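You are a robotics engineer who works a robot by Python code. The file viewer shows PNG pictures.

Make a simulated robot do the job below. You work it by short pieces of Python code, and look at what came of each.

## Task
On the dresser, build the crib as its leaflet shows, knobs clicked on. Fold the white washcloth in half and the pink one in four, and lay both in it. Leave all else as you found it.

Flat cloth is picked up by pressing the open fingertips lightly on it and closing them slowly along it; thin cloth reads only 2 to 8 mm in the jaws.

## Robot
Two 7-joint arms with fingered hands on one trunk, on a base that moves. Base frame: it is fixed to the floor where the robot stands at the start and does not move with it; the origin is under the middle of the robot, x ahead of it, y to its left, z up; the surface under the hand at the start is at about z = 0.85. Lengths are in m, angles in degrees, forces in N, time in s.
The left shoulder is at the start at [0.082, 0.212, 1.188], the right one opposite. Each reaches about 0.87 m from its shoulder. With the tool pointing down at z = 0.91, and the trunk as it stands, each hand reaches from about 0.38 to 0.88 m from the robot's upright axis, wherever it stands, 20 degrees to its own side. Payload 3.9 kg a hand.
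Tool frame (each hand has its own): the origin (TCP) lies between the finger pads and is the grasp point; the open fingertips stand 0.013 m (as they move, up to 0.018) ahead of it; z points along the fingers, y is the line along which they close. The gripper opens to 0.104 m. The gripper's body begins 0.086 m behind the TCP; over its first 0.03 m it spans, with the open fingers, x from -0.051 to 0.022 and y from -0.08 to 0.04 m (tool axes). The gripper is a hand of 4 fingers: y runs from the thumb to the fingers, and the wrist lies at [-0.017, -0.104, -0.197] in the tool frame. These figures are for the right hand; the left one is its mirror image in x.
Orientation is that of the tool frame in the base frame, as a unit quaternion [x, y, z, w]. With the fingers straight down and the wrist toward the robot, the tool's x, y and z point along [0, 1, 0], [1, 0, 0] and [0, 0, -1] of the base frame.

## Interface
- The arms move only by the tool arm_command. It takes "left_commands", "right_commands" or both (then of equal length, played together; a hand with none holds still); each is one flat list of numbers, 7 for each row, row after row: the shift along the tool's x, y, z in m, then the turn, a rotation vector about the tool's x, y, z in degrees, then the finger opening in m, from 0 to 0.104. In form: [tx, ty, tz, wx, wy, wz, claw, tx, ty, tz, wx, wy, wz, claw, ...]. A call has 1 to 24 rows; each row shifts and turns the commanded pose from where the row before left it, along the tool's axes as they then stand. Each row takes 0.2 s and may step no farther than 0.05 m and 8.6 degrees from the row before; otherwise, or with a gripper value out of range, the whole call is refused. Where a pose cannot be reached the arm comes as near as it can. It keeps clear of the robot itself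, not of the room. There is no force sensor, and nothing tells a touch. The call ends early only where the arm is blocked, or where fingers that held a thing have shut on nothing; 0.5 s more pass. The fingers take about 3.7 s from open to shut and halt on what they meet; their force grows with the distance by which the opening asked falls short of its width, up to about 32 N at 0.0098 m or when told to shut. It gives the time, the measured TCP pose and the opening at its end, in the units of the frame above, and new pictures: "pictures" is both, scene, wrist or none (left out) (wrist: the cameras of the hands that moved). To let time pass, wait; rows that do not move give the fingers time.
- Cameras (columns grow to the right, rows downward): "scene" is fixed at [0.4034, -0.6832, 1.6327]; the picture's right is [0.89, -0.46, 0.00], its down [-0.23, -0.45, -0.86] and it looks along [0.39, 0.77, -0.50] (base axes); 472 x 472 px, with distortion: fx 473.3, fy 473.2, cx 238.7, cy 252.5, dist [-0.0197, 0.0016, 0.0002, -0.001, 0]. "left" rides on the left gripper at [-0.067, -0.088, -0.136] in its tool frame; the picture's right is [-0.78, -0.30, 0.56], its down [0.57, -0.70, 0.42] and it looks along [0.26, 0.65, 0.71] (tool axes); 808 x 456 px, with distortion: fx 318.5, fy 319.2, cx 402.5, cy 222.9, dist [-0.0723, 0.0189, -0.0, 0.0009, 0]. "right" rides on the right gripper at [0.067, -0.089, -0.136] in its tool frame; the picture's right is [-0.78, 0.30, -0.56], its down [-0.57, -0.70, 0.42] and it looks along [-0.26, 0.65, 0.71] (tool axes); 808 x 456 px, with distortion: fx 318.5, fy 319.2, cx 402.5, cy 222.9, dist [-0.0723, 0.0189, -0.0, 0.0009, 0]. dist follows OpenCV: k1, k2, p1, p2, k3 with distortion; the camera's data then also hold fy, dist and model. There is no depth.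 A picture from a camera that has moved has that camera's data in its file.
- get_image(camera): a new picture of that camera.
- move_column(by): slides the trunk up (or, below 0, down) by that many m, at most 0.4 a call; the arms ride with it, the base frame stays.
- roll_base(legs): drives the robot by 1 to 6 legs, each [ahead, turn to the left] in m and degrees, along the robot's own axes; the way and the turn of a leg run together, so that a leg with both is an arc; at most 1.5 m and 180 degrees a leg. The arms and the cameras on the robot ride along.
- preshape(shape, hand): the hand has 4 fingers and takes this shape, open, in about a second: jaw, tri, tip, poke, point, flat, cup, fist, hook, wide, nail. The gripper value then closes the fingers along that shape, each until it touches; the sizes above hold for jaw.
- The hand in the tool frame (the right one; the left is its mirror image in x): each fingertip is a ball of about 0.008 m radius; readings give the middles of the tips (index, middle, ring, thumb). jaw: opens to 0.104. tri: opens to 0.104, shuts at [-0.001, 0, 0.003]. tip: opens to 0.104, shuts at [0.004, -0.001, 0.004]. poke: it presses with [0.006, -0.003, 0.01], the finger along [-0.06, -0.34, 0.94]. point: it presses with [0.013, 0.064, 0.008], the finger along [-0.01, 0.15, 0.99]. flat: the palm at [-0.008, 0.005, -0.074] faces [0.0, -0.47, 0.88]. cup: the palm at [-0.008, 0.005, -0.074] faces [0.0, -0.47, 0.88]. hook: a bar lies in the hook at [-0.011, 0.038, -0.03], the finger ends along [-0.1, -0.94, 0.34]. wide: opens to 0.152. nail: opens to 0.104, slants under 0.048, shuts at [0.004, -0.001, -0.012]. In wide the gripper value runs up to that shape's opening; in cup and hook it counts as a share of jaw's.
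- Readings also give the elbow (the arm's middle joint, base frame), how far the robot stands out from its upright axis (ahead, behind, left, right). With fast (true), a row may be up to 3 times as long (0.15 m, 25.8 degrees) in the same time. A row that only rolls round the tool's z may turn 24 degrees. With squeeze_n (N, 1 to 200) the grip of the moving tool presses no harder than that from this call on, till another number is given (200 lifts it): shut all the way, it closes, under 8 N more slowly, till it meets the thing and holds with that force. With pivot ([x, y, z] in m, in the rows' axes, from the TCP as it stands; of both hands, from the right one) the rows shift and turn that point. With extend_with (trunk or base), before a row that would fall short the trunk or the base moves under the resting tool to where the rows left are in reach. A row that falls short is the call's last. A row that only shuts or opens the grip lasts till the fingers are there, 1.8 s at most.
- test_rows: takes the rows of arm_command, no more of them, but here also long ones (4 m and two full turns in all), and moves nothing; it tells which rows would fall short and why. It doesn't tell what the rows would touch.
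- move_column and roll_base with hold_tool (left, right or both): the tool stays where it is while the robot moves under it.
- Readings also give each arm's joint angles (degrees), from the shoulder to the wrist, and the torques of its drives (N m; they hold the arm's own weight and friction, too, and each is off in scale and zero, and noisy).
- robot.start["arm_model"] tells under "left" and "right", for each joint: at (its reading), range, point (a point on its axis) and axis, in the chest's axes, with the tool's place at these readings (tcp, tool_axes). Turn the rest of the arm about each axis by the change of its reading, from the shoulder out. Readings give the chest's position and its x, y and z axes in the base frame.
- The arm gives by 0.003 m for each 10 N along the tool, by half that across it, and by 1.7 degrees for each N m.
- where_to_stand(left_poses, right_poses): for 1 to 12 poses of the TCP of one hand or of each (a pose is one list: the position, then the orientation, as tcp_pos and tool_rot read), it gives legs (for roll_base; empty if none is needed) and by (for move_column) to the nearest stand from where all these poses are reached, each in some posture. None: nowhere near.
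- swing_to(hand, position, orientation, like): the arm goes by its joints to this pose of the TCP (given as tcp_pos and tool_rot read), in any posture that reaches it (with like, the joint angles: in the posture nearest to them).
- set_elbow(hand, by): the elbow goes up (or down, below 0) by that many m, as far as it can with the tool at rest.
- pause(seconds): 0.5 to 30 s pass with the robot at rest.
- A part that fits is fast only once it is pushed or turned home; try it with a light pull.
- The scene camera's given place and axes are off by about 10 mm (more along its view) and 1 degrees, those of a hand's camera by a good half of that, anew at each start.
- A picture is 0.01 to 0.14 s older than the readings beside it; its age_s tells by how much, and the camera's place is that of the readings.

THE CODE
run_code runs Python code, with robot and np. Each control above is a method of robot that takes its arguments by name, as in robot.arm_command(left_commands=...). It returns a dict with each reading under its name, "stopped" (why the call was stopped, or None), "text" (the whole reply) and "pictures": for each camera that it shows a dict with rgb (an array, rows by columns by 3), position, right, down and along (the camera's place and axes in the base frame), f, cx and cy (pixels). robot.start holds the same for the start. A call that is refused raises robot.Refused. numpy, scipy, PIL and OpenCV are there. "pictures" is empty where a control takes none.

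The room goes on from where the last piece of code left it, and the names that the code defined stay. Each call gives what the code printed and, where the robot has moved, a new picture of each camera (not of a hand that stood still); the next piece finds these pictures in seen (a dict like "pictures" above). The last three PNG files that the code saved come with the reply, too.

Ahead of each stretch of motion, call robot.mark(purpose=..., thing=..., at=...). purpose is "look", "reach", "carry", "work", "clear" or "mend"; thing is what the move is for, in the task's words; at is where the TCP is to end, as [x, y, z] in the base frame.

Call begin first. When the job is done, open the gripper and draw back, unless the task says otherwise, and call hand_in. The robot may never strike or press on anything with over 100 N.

Request:
begin()

```text
The code runs in /workdir/runs/start0.
time: 0.0
left_tcp_pos: [0.5193, 0.3103, 1.4359]
left_tool_rot: [0.706, 0.708, 0.002, -0.002]
left_gripper_width: 0.1038
left_shape: jaw
left_fingertips: [[-0.0116, 0.0591, 0.0035], [0.0113, 0.0602, 0.0042], [0.0351, 0.0606, 0.0001], [0.0003, -0.0599, 0.0009]]
left_joint angles: [144.0, 79.3, -93.4, 77.0, 107.8, -98.2, 28.0]
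left_joint torques: [15.12, -5.8, 7.98, -1.98, -0.87, 0.81, -0.04]
left_elbow: [0.178, 0.4049, 1.3828]
right_tcp_pos: [0.5268, -0.0827, 1.4198]
right_tool_rot: [0.704, 0.71, -0.001, 0.001]
right_gripper_width: 0.1038
right_shape: jaw
right_fingertips: [[0.012, 0.0587, 0.0027], [-0.0114, 0.0597, 0.004], [-0.0355, 0.0584, -0.0001], [-0.0001, -0.0603, 0.0014]]
right_joint angles: [137.6, 55.4, -83.7, 57.0, -77.2, 99.2, -148.1]
right_joint torques: [14.11, 2.41, 5.62, -3.12, 0.25, -0.54, 0.12]
right_elbow: [0.2469, -0.307, 1.4071]
trunk travel left (down, up): [-0.605, 0.335]
robot x, y, heading: [0.0024, 0.0017, -0.1]
stands out: [0.6, 0.24, 0.48, 0.38]
chest position: [0.0003, 0.0001, 1.152]
chest axes: [[1.0, 0.0, -0.0001], [0.0, 1.0, -0.0001], [0.0001, 0.0001, 1.0]]
at 0 s; pictures: scene, right, left
```

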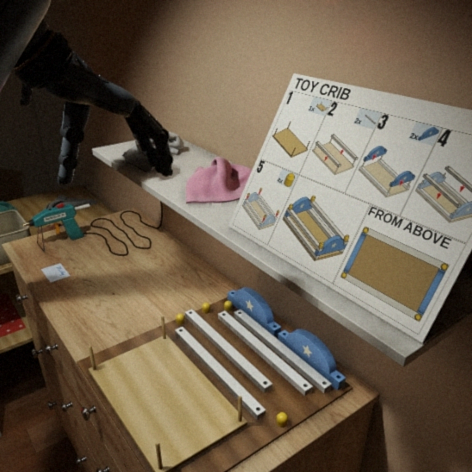

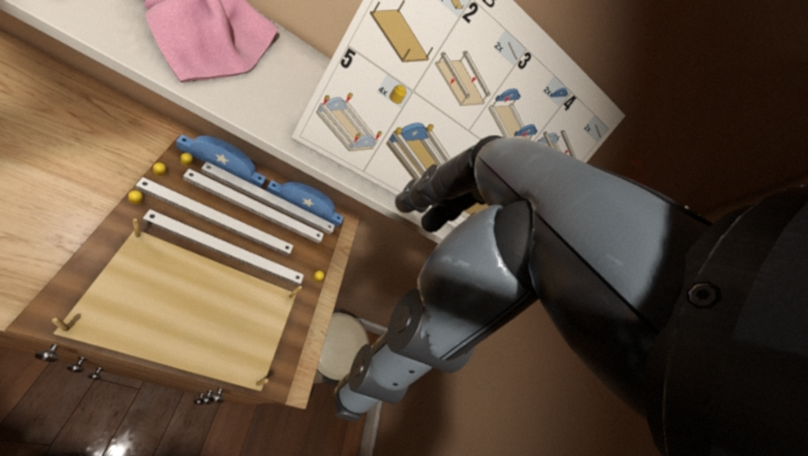

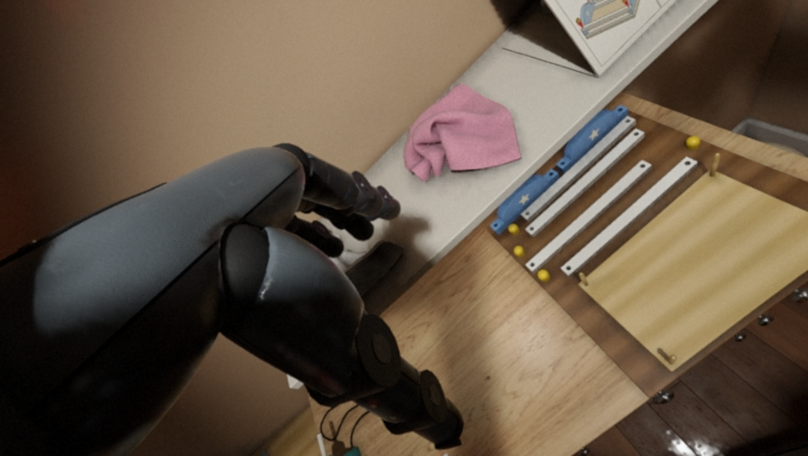

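```python
from PIL import Image
import cv2, json
print(robot.start.keys())
for k,v in robot.start['pictures'].items():
    print(k,{a:(b if a!='rgb' else b.shape) for a,b in v.items()})
print(robot.start['arm_model'])
def crop(p,box,s,name):
    im=Image.fromarray(p['rgb'] if isinstance(p,dict) else p).crop(box)
    im=im.resize((int(im.width*s),int(im.height*s)),Image.BICUBIC); im.save(name)
P0=robot.start['pictures']
crop(P0['scene'],(225,60,472,350),4,'a.png')
crop(P0['scene'],(70,270,390,472),4,'b.png')
crop(P0['right'],(280,0,640,250),4,'c.png')
```

```text
dict_keys(['stopped', 'text', 'time', 'left_tcp_pos', 'left_tool_rot', 'left_gripper_width', 'left_shape', 'left_fingertips', 'left_joint angles', 'left_joint torques', 'left_elbow', 'right_tcp_pos', 'right_tool_rot', 'right_gripper_width', 'right_shape', 'right_fingertips', 'right_joint angles', 'right_joint torques', 'right_elbow', 'trunk travel left (down, up)', 'robot x, y, heading', 'stands out', 'chest position', 'chest axes', 'pictures', 'arm_model'])
scene {'position': array([ 0.4034, -0.6832,  1.6327]), 'right': array([ 0.8894, -0.4571,  0.    ]), 'down': array([-0.2302, -0.4479, -0.8639]), 'along': array([ 0.3949,  0.7684, -0.5036]), 'f': 473.3, 'cx': 238.7, 'cy': 252.5, 'fy': 473.2, 'dist': array([-0.0197,  0.0016,  0.0002, -0.001 ,  0.    ]), 'model': 'radial', 'age_s': 0.059, 'rgb': (472, 472, 3)}
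right {'position': array([ 0.4382, -0.0166,  1.5566]), 'right': array([ 0.3033, -0.7712,  0.5598]), 'down': array([-0.6963, -0.5804, -0.4222]), 'along': array([ 0.6504, -0.2618, -0.713 ]), 'f': 318.5, 'cx': 402.5, 'cy': 222.9, 'fy': 319.2, 'dist': array([-0.0723,  0.0189, -0.    ,  0.0009,  0.    ]), 'model': 'radial', 'age_s': 0.016, 'rgb': (456, 808, 3)}
left {'position': array([0.4308, 0.2428, 1.5725]), 'right': array([-0.2935, -0.7747, -0.5601]), 'down': array([-0.7038,  0.5716, -0.4219]), 'along': array([ 0.647 ,  0.2704, -0.713 ]), 'f': 318.5, 'cx': 402.5, 'cy': 222.9, 'fy': 319.2, 'dist': array([-0.0723,  0.0189, -0.    ,  0.0009,  0.    ]), 'model': 'radial', 'age_s': 0.016, 'rgb': (456, 808, 3)}
{'left': {'at': [144.02, 79.27, -93.39, 77.01, 107.84, -98.22, 28.04], 'range': [[-66.0, 170.0], [-23.0, 147.0], [-147.0, 147.0], [2.0, 144.0], [-164.0, 164.0], [-115.0, 115.0], [-172.0, 172.0]], 'point': [[0.0698, 0.1535, 0.0001], [0.0819, 0.212, 0.0356], [0.1057, 0.2755, 0.0897], [0.1783, 0.4044, 0.231], [0.2494, 0.3792, 0.3152], [0.4144, 0.3255, 0.4807], [0.4475, 0.3258, 0.4368]], 'axis': [[0.0, -0.9553, -0.2956], [-0.8093, -0.1737, 0.5611], [-0.275, -0.7322, -0.6232], [0.7772, 0.2123, -0.5924], [-0.6133, 0.4661, -0.6377], [-0.3721, -0.8826, -0.2873], [-0.6018, -0.0062, 0.7986]], 'slides': [False, False, False, False, False, False, False], 'tcp': [0.5189, 0.3101, 0.2841], 'tool_axes': [[-0.0038, 1.0, 0.0049], [1.0, 0.0038, 0.0001], [0.0, 0.0049, -1.0]]}, 'right': {'at': [137.57, 55.38, -83.68, 57.0, -77.2, 99.22, -148.1], 'range': [[-66.0, 170.0], [-23.0, 147.0], [-147.0, 147.0], [2.0, 144.0], [-164.0, 164.0], [-115.0, 115.0], [-172.0, 172.0]], 'point': [[0.0698, -0.1536, 0.0001], [0.0837, -0.2126, 0.0342], [0.1297, -0.249, 0.0981], [0.2469, -0.307, 0.2554], [0.3168,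 -0.2744, 0.3382], [0.4221, -0.1, 0.4647], [0.4552, -0.0999, 0.4207]], 'axis': [[0.0, -0.9554, 0.2955], [0.7382, -0.1994, -0.6445], [0.5302, -0.4193, 0.7369], [-0.7796, 0.1006, 0.6181], [0.5683, 0.5283, 0.6308], [-0.4293, 0.8444, -0.3204], [0.6018, 0.003, -0.7986]], 'slides': [False, False, False, False, False, False, False], 'tcp': [0.5264, -0.0829, 0.2681], 'tool_axes': [[-0.0087, 1.0, -0.0028], [1.0, 0.0087, 0.0], [0.0, -0.0028, -1.0]]}}
at 0 s; pictures: a.png, b.png, c.png
```

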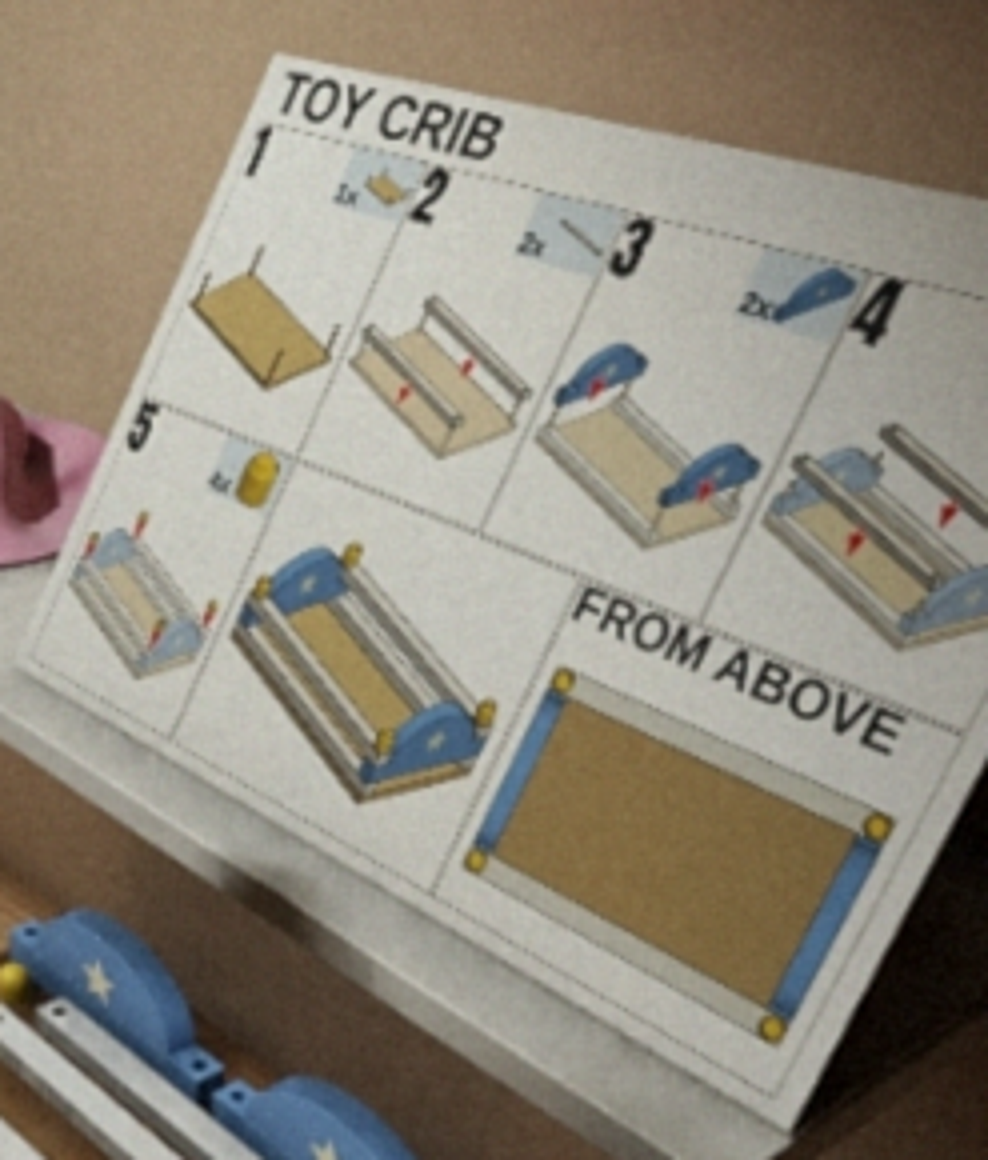

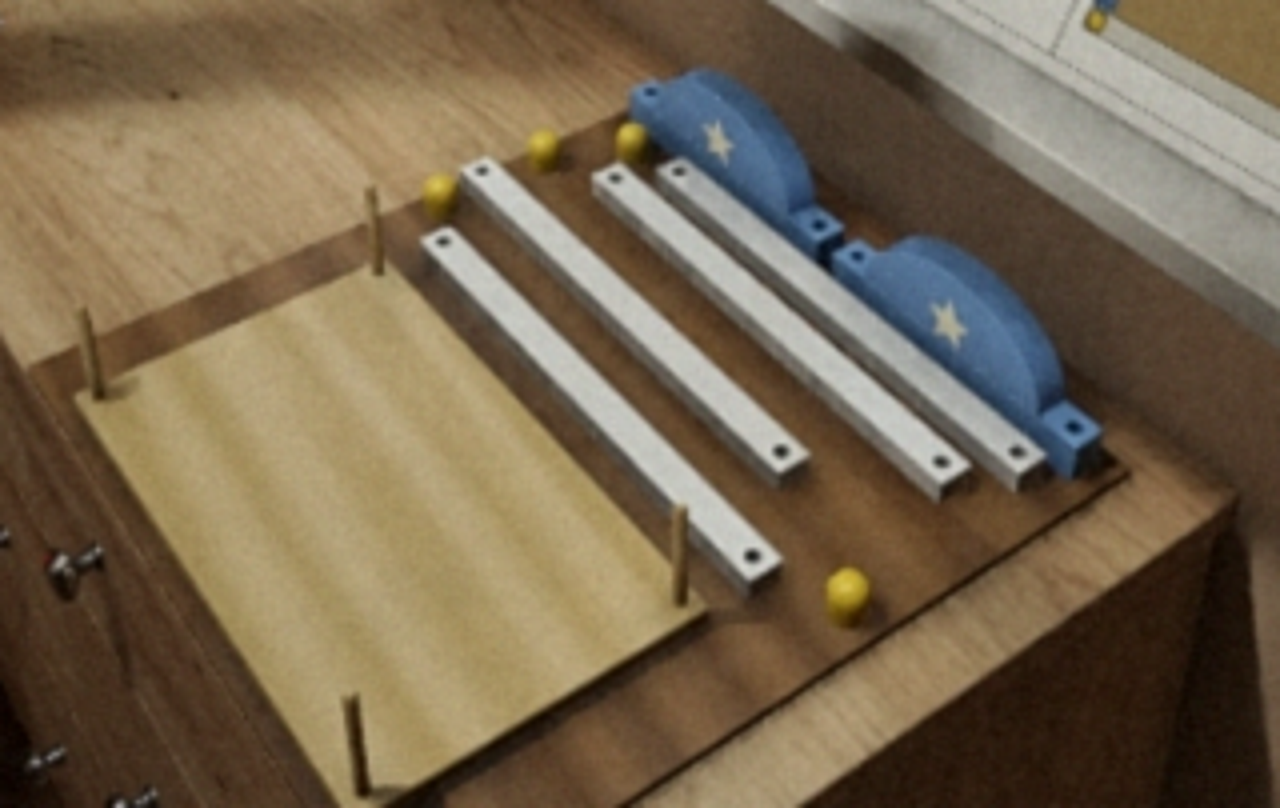

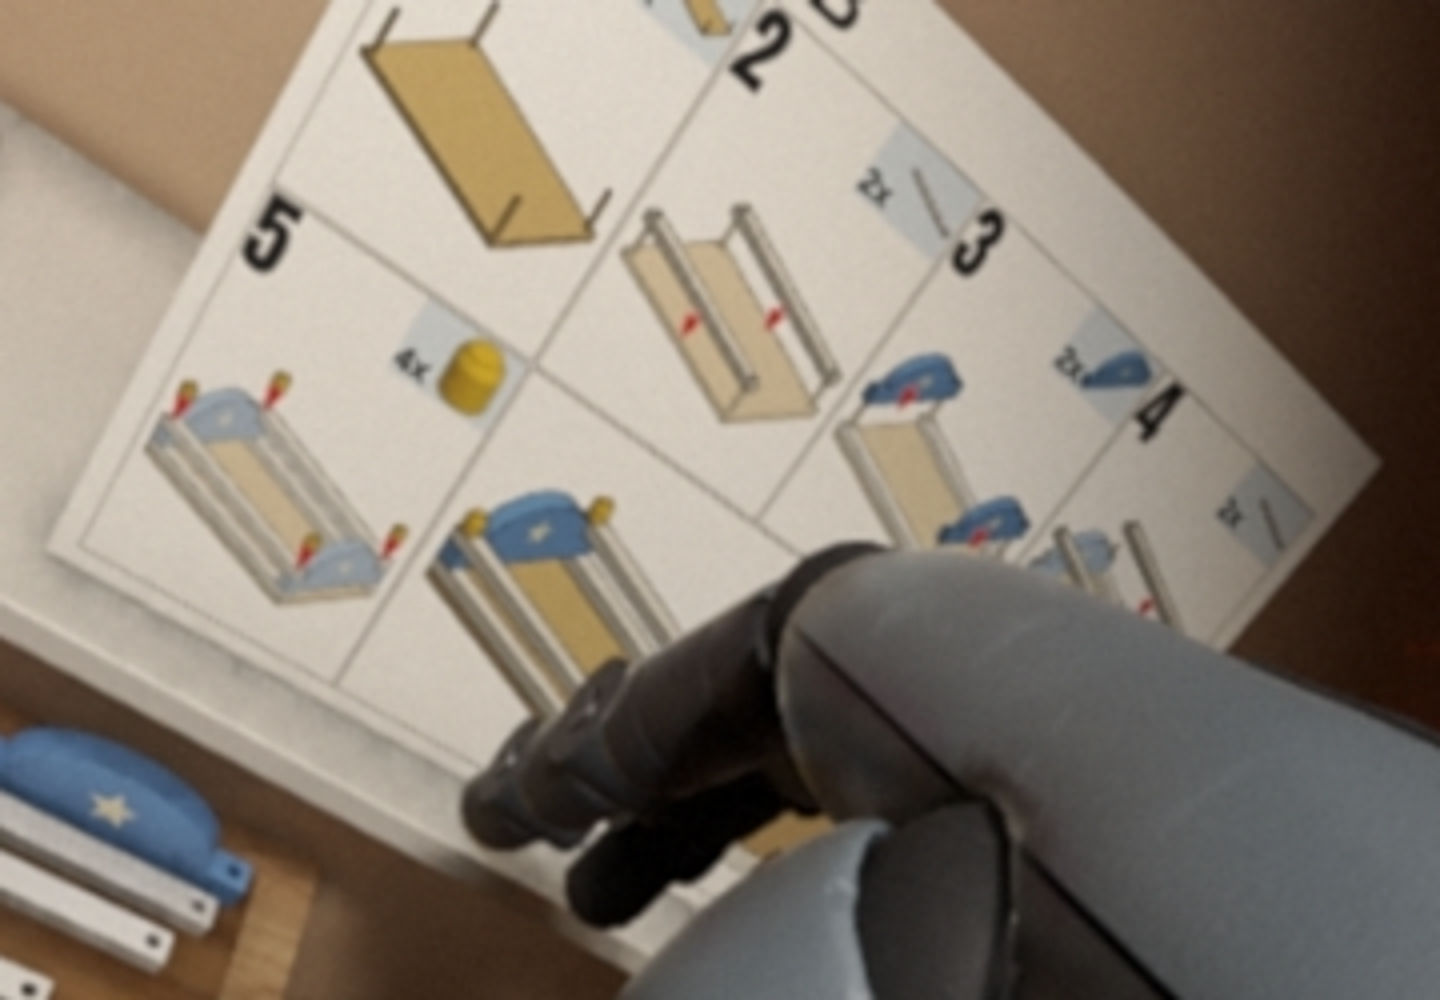

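```python
from scipy.spatial.transform import Rotation as Rot
from scipy.optimize import least_squares
def grab(cam,n=6):
    ims=[]
    for i in range(n):
        r=robot.get_image(camera=cam); p=r['pictures'][cam]; ims.append(p['rgb'].astype(float))
    q=dict(p); q['rgb']=np.clip(np.mean(ims,0),0,255).astype(np.uint8); q['sd']=np.std(ims,0).mean()
    return q
S0=grab('scene',8); R0=grab('right',8); L0=grab('left',8)
print(S0['sd'],R0['sd'],L0['sd'])
def Kof(p): return np.array([[p['f'],0,p['cx']],[0,p['fy'],p['cy']],[0,0,1.]])
def Rof(p):
    M=np.array([p['right'],p['down'],p['along']],float); u,s,vt=np.linalg.svd(M); return u@vt
def proj(p,X):
    X=np.atleast_2d(np.array(X,float)); c=(X-p['position'])@Rof(p).T
    x=c[:,0]/c[:,2]; y=c[:,1]/c[:,2]; k1,k2,p1,p2,k3=p['dist']; r2=x*x+y*y
    d=1+k1*r2+k2*r2**2+k3*r2**3
    xd=x*d+2*p1*x*y+p2*(r2+2*x*x); yd=y*d+p1*(r2+2*y*y)+2*p2*x*y
    return np.stack([p['f']*xd+p['cx'],p['fy']*yd+p['cy']],1)
def ray(p,uv):
    n=cv2.undistortPointsIter(np.array([[uv]],float),Kof(p),np.array(p['dist'],float),None,None,(3,50,1e-9))[0,0]
    d=Rof(p).T@np.array([n[0],n[1],1]); return d/np.linalg.norm(d)
def onz(p,uv,z):
    d=ray(p,uv); return p['position']+d*(z-p['position'][2])/d[2]
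def tri(obs):
    A=np.zeros((3,3)); b=np.zeros(3)
    for p,uv in obs:
        d=ray(p,uv); M=np.eye(3)-np.outer(d,d); A+=M; b+=M@p['position']
    X=np.linalg.solve(A,b)
    return X,[np.round(proj(p,X)[0]-uv,1) for p,uv in obs]
from PIL import ImageDraw
def zoom(p,box,s,name,pts=None,gamma=1.0,step=None):
    a=p['rgb'] if isinstance(p,dict) else p
    if gamma!=1: a=(255*(a/255.)**gamma).astype(np.uint8)
    im=Image.fromarray(a).crop(box); im=im.resize((int(im.width*s),int(im.height*s)),Image.BICUBIC)
    d=ImageDraw.Draw(im); step=step or (10 if s>=5 else 20 if s>=2.5 else 50)
    for u in range((box[0]//step+1)*step,box[2],step):
        x=(u+.5-box[0])*s; d.line([(x,0),(x,8)],fill=(0,255,0)); d.text((x+2,8),str(u),fill=(0,255,0))
    for v in range((box[1]//step+1)*step,box[3],step):
        y=(v+.5-box[1])*s; d.line([(0,y),(8,y)],fill=(0,255,0)); d.text((10,y-5),str(v),fill=(0,255,0))
    if pts is not None:
        for u,v in pts:
            x=(u+.5-box[0])*s; y=(v+.5-box[1])*s
            d.line([(x-4,y),(x+4,y)],fill=(255,0,0)); d.line([(x,y-4),(x,y+4)],fill=(255,0,0))
    im.save(name)
zoom(S0,(80,280,360,472),5,'a.png')
zoom(R0,(40,120,360,400),4,'b.png')
zoom(L0,(480,90,808,380),4,'c.png')
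```

```text
2.1803816919660925 2.0362508002670916 3.098572354543099
at 0 s; pictures: a.png, b.png, c.png
```

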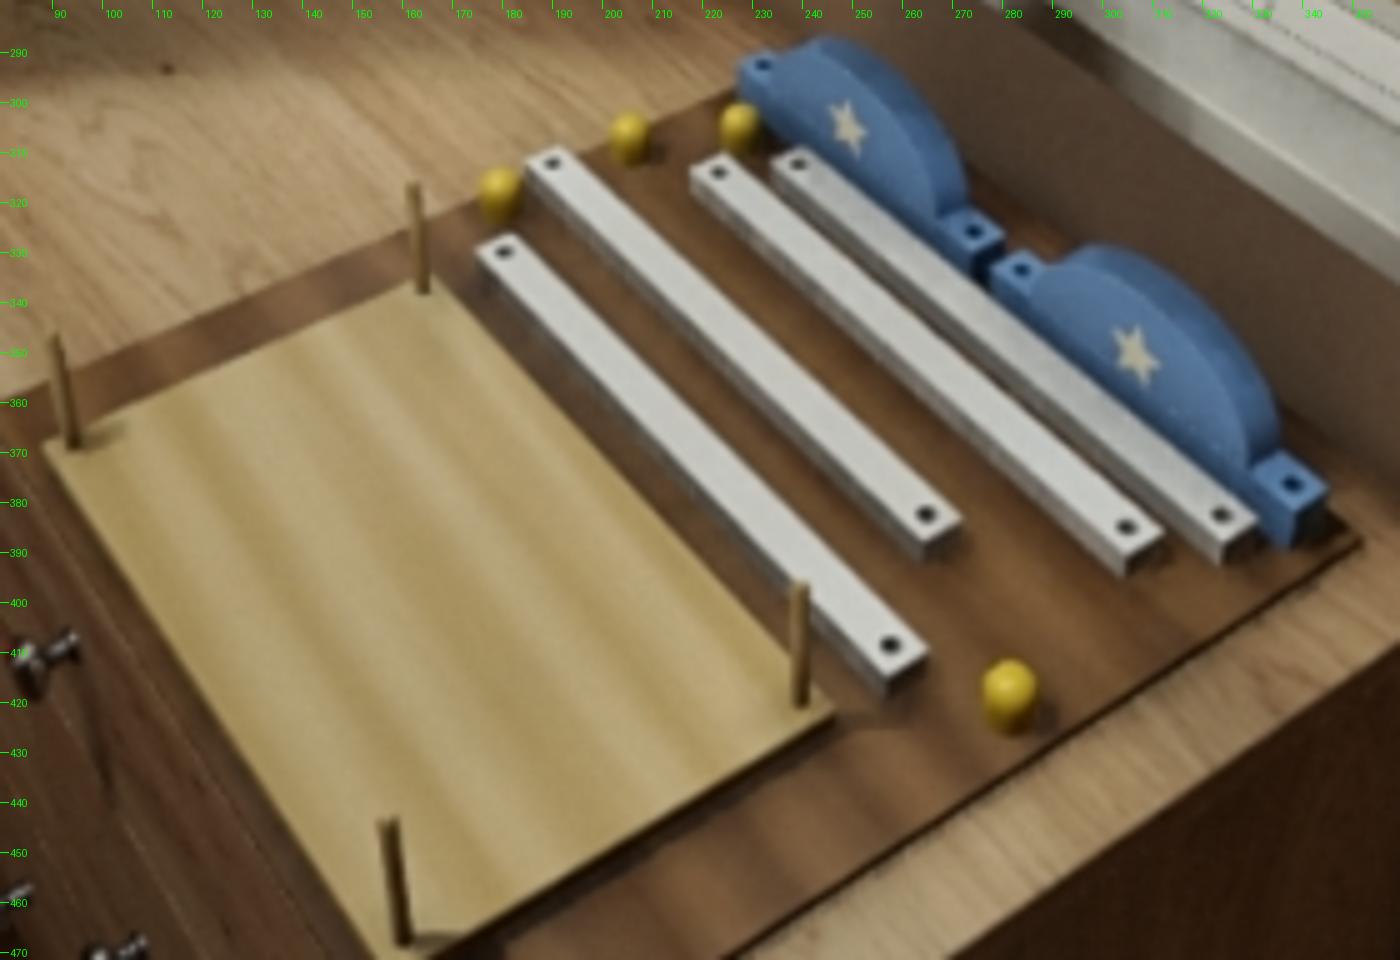

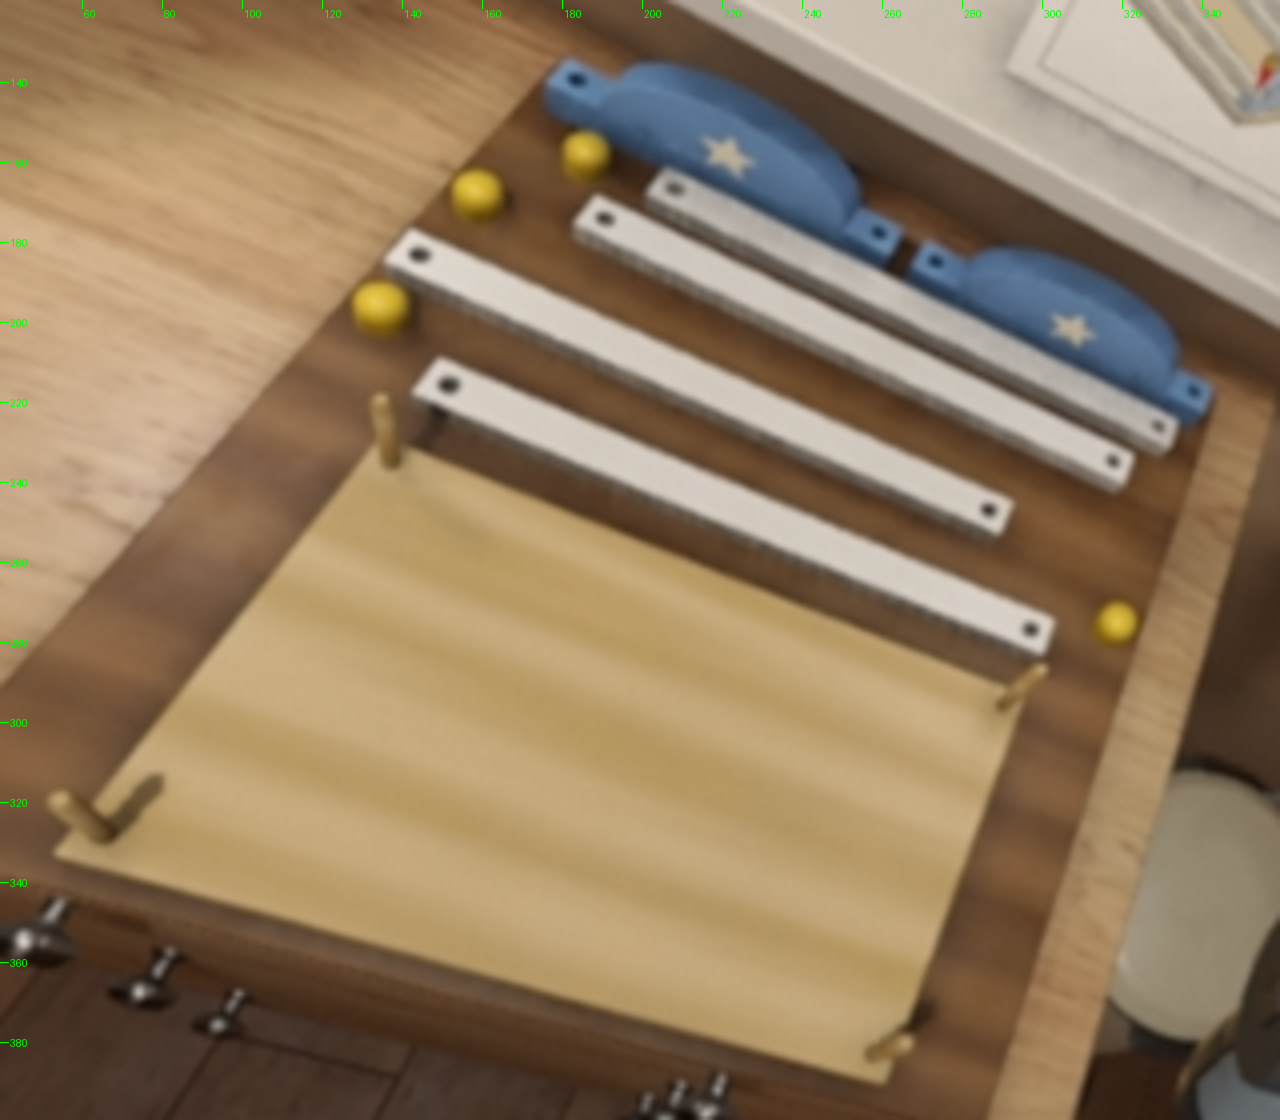

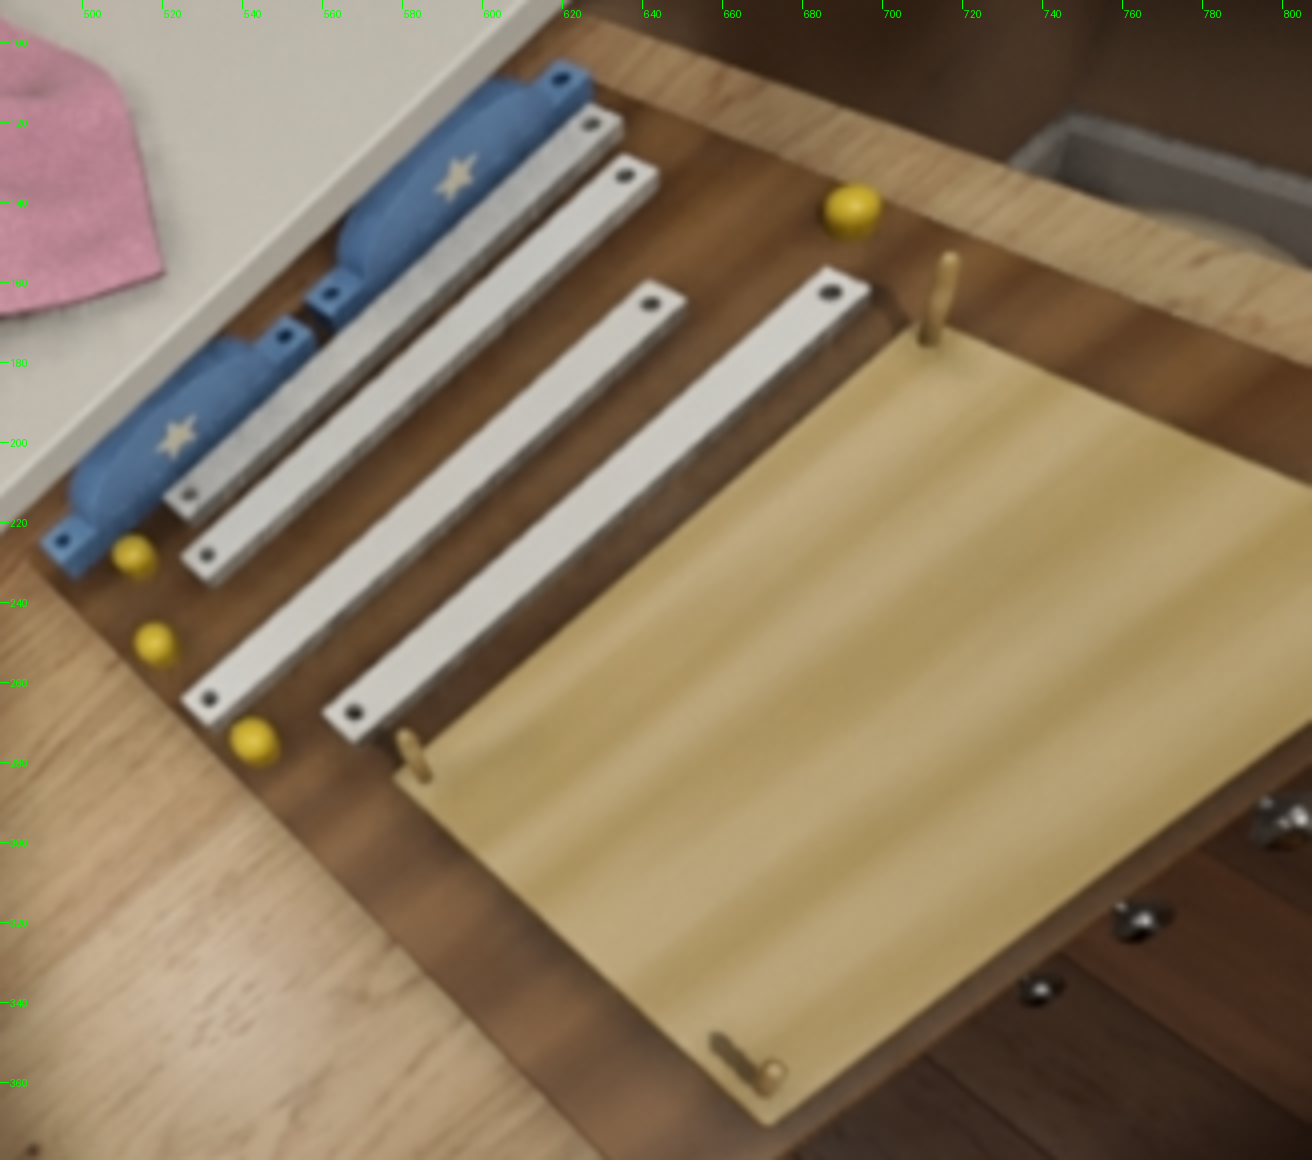

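```python
def cv(box,s,xy): return np.array([box[0]+xy[0]/s-.5,box[1]+xy[1]/s-.5])
names=['r1L','r1R','r2L','r2R','r3L','r3R','r4L','r4R','bAL','bAR','bBL','bBR','sA','sB','tFL','tNL','tFR','tNR','fFL','fNL','fFR','fNR','k1','k2','k3','k4']
sc=[(504,251),(890,645),(552,163),(926,514),(718,172),(1126,527),(798,163),(1221,514),(763,65),(973,231),(1021,270),(1291,484),(847,128),(1135,356),(413,186),(55,337),(799,585),(388,822),(423,291),(73,445),(800,704),(403,942),(499,194),(629,137),(739,127),(1009,696)]
rc=[(448,385),(1031,629),(419,254),(989,510),(604,218),(1113,461),(674,188),(1158,426),(576,79),(879,232),(935,261),(1194,391),(727,157),(1072,330),(380,401),(60,799),(1041,670),(905,1043),(390,462),(104,833),(1003,705),(873,1055),(381,307),(477,194),(586,155),(1116,622)]
lc=[(354,712),(830,292),(209,698),(650,303),(207,554),(625,175),(189,494),(591,124),(62,540),(285,335),(331,293),(561,78),(177,436),(456,177),(406,738),(773,1072),(950,260),None,(424,777),(765,1088),(929,340),None,(254,741),(155,644),(133,555),(853,210)]
def dark(p,uv,r=2.5):
    g=p['rgb'].astype(float).mean(2); uv=np.array(uv,float)
    for it in range(4):
        R=int(r+2); u0,v0=np.round(uv).astype(int)
        yy,xx=np.mgrid[v0-R:v0+R+1,u0-R:u0+R+1]; pa=g[v0-R:v0+R+1,u0-R:u0+R+1]
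        d=np.hypot(xx-uv[0],yy-uv[1]); m=d<=r
        th=pa[m].min()+0.6*(np.percentile(pa[m],85)-pa[m].min())
        w=np.clip(th-pa,0,None)*m
        uv=np.array([(w*xx).sum(),(w*yy).sum()])/w.sum()
    return uv
OB0={}
for i,n in enumerate(names):
    o={}
    for key,p,box,s,l in (('S',S0,(80,280),5,sc),('R',R0,(40,120),4,rc),('L',L0,(480,90),4,lc)):
        if l[i] is None: continue
        uv=cv(box,s,l[i])
        if i<12:
            u2=dark(p,uv,2.6)
            if np.linalg.norm(u2-uv)<0.7: uv=u2
        o[key]=uv
    OB0[n]=o
C0={'S':S0,'R':R0,'L':L0}
for n,o in OB0.items():
    X,e=tri([(C0[k],uv) for k,uv in o.items()]); print(n,X.round(4),e)
def adj(p,d):
    q=dict(p); Rm=Rot.from_rotvec(d[3:]).as_matrix(); M=Rof(p)@Rm.T
    q['position']=p['position']+d[:3]; q['right'],q['down'],q['along']=M; return q
X0=np.array([tri([(C0[k],uv) for k,uv in OB0[n].items()])[0] for n in names])
def res(x):
    cams={k:adj(C0[k],x[6*i:6*i+6]) for i,k in enumerate('SRL')}; X=x[18:].reshape(-1,3); r=[]
    for i,n in enumerate(names):
        for k,uv in OB0[n].items(): r+=list((proj(cams[k],X[i])[0]-uv)/(0.15 if i<12 else 0.5))
    for i,(sp,sr) in enumerate(((.007,.012),(.004,.008),(.004,.008))): r+=list(x[6*i:6*i+3]/sp)+list(x[6*i+3:6*i+6]/sr)
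    r+=list((X[:8,2]-X[:8,2].mean())/.0003)+list((X[8:12,2]-X[8:12,2].mean())/.0003)+list((X[14:18,2]-X[14:18,2].mean())/.0003)+list((X[18:22,2]-X[18:22,2].mean())/.0003)
    r+=list(((X[14:18,:2]-X[18:22,:2])/.0003).ravel())
    return np.array(r)
sol=least_squares(res,np.r_[np.zeros(18),X0.ravel()])
print(sol.cost, sol.x[:18].reshape(3,6).round(4))
W=dict(zip(names,sol.x[18:].reshape(-1,3)))
CA={k:adj(C0[k],sol.x[6*i:6*i+6]) for i,k in enumerate('SRL')}
for n in names: print(n,W[n].round(4))
for a,b in [('r1L','r1R'),('r2L','r2R'),('r3L','r3R'),('r4L','r4R'),('bAL','bAR'),('bBL','bBR'),('tFL','tFR'),('tNL','tNR'),('tFL','tNL'),('tFR','tNR')]:
    d=W[a]-W[b]; print(a,b,np.linalg.norm(d).round(4),np.degrees(np.arctan2(d[1],d[0])).round(2))
```

```text
r1L [0.6895 0.2073 0.8688] [array([-2.7,  0.7]), array([ 3.9, -0.5]), array([-1.7, -0.1])]
r1R [ 0.7433 -0.098   0.8697] [array([-2. , -0.5]), array([3.5, 1.6]), array([-3.8,  1.5])]
r2L [0.7385 0.2645 0.8672] [array([-2.7,  0.9]), array([ 4.3, -0.8]), array([-1.4,  0.2])]
r2R [ 0.7924 -0.0412  0.8686] [array([-2.1, -0.2]), array([3.6, 1.1]), array([-3. ,  1.5])]
r3L [0.8144 0.2195 0.8659] [array([-2.5,  0.7]), array([ 4.3, -0.5]), array([-1.4,  0.8])]
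r3R [ 0.8669 -0.0866  0.8675] [array([-2. , -0.5]), array([3.7, 1.4]), array([-3.1,  2. ])]
r4L [0.8548 0.2066 0.866 ] [array([-2.5,  0.7]), array([ 4.4, -0.2]), array([-1.6,  1. ])]
r4R [ 0.9081 -0.0993  0.8674] [array([-2. , -0.5]), array([3.8, 1.3]), array([-3. ,  2.2])]
bAL [0.8722 0.2836 0.8751] [array([-2.5,  1. ]), array([ 4.6, -0.8]), array([-1.1,  1. ])]
bAR [0.9027 0.1067 0.8766] [array([-2.4,  0.4]), array([4.3, 0.3]), array([-1.9,  1.5])]
bBL [0.9091 0.0705 0.8766] [array([-2.3,  0.2]), array([4.1, 0.5]), array([-2. ,  1.6])]
bBR [ 0.9403 -0.1058  0.8768] [array([-2. , -0.5]), array([3.8, 1.4]), array([-3. ,  2.4])]
sA [0.8766 0.193  0.8918] [array([-2.4,  0.6]), array([ 4.7, -0.5]), array([-1.3,  1.5])]
sB [ 0.9143 -0.0195  0.8924] [array([-2. , -0.3]), array([4.2, 0.9]), array([-2.4,  2.3])]
tFL [0.6444 0.1994 0.9325] [array([-2.8,  0.5]), array([ 4.4, -0.1]), array([-2.3, -0.3])]
tNL [0.4686 0.1681 0.9343] [array([-3.5,  0.4]), array([ 3.8, -0. ]), array([-3.9, -2.7])]
tFR [ 0.698  -0.1056  0.9348] [array([-1.7, -0.8]), array([3.3, 2.1]), array([-4.6,  1.6])]
tNR [ 0.5256 -0.1321  0.9255] [array([-0.1,  0.1]), array([ 0.1, -0.1])]
fFL [0.6442 0.1992 0.8679] [array([-2.7,  0.6]), array([ 3.8, -0.3]), array([-1.9, -0.3])]
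fNL [0.4676 0.1672 0.872 ] [array([-2.9,  0.3]), array([3.1, 0.3]), array([-3.3, -2.2])]
fFR [ 0.6979 -0.1065  0.8683] [array([-1.7, -0.7]), array([3.1, 1.8]), array([-4.1,  1.3])]
fNR [ 0.5243 -0.1334  0.8607] [array([-0.4,  0.2]), array([ 0.2, -0.4])]
k1 [0.7062 0.2576 0.8642] [array([-2.5,  0.7]), array([ 4. , -0.6]), array([-1.4,  0.1])]
k2 [0.7861 0.2726 0.8631] [array([-2.5,  0.8]), array([ 4.3, -0.8]), array([-1.2,  0.6])]
k3 [0.843  0.2538 0.8629] [array([-2.4,  0.8]), array([ 4.3, -0.9]), array([-1.,  1.])]
k4 [ 0.7763 -0.1388  0.8652] [array([-1.6, -0.9]), array([3.3, 2.1]), array([-4.1,  1.8])]
19.32890230900058 [[ 0.0051  0.0052  0.004  -0.003  -0.0003  0.0126]
 [-0.0052 -0.0056  0.0059  0.0086 -0.0081 -0.0098]
 [ 0.0035  0.0039 -0.0072  0.0032 -0.003   0.0037]]
r1L [0.6902 0.2121 0.8708]
r1R [ 0.7447 -0.093   0.8708]
r2L [0.7385 0.2687 0.8707]
r2R [ 0.7933 -0.0362  0.8707]
r3L [0.8139 0.2236 0.8706]
r3R [ 0.8674 -0.0816  0.8707]
r4L [0.8542 0.2108 0.8708]
r4R [ 0.9084 -0.0942  0.8708]
bAL [0.8707 0.287  0.8811]
bAR [0.902  0.1112 0.8811]
bBL [0.9085 0.0751 0.8811]
bBR [ 0.94   -0.1007  0.881 ]
sA [0.8756 0.197  0.8969]
sB [ 0.914  -0.0147  0.8964]
tFL [0.6449 0.2041 0.9346]
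tNL [0.4689 0.173  0.9345]
tFR [ 0.6995 -0.1011  0.9347]
tNR [ 0.5231 -0.133   0.9346]
fFL [0.645  0.2041 0.8692]
fNL [0.4688 0.173  0.8693]
fFR [ 0.6995 -0.1012  0.8692]
fNR [ 0.523  -0.1331  0.8692]
k1 [0.7066 0.2621 0.8672]
k2 [0.7858 0.2766 0.8676]
k3 [0.8422 0.2576 0.868 ]
k4 [ 0.7776 -0.1339  0.8667]
r1L r1R 0.31 100.13
r2L r2R 0.3098 100.19
r3L r3R 0.3098 99.94
r4L r4R 0.3098 100.08
bAL bAR 0.1786 100.1
bBL bBR 0.1786 100.15
tFL tFR 0.3101 100.14
tNL tNR 0.3108 100.03
tFL tNL 0.1788 10.03
tFR tNR 0.1793 10.24
at 0 s; pictures: none, as the robot has not moved
```

```python
zoom(S0,(0,110,280,330),5,'a.png',gamma=0.7)
zoom(L0,(260,0,660,330),3.5,'b.png',gamma=0.7)
zoom(R0,(0,0,460,260),3,'c.png',gamma=0.8)
```

```text
at 0 s; pictures: a.png, b.png, c.png
```

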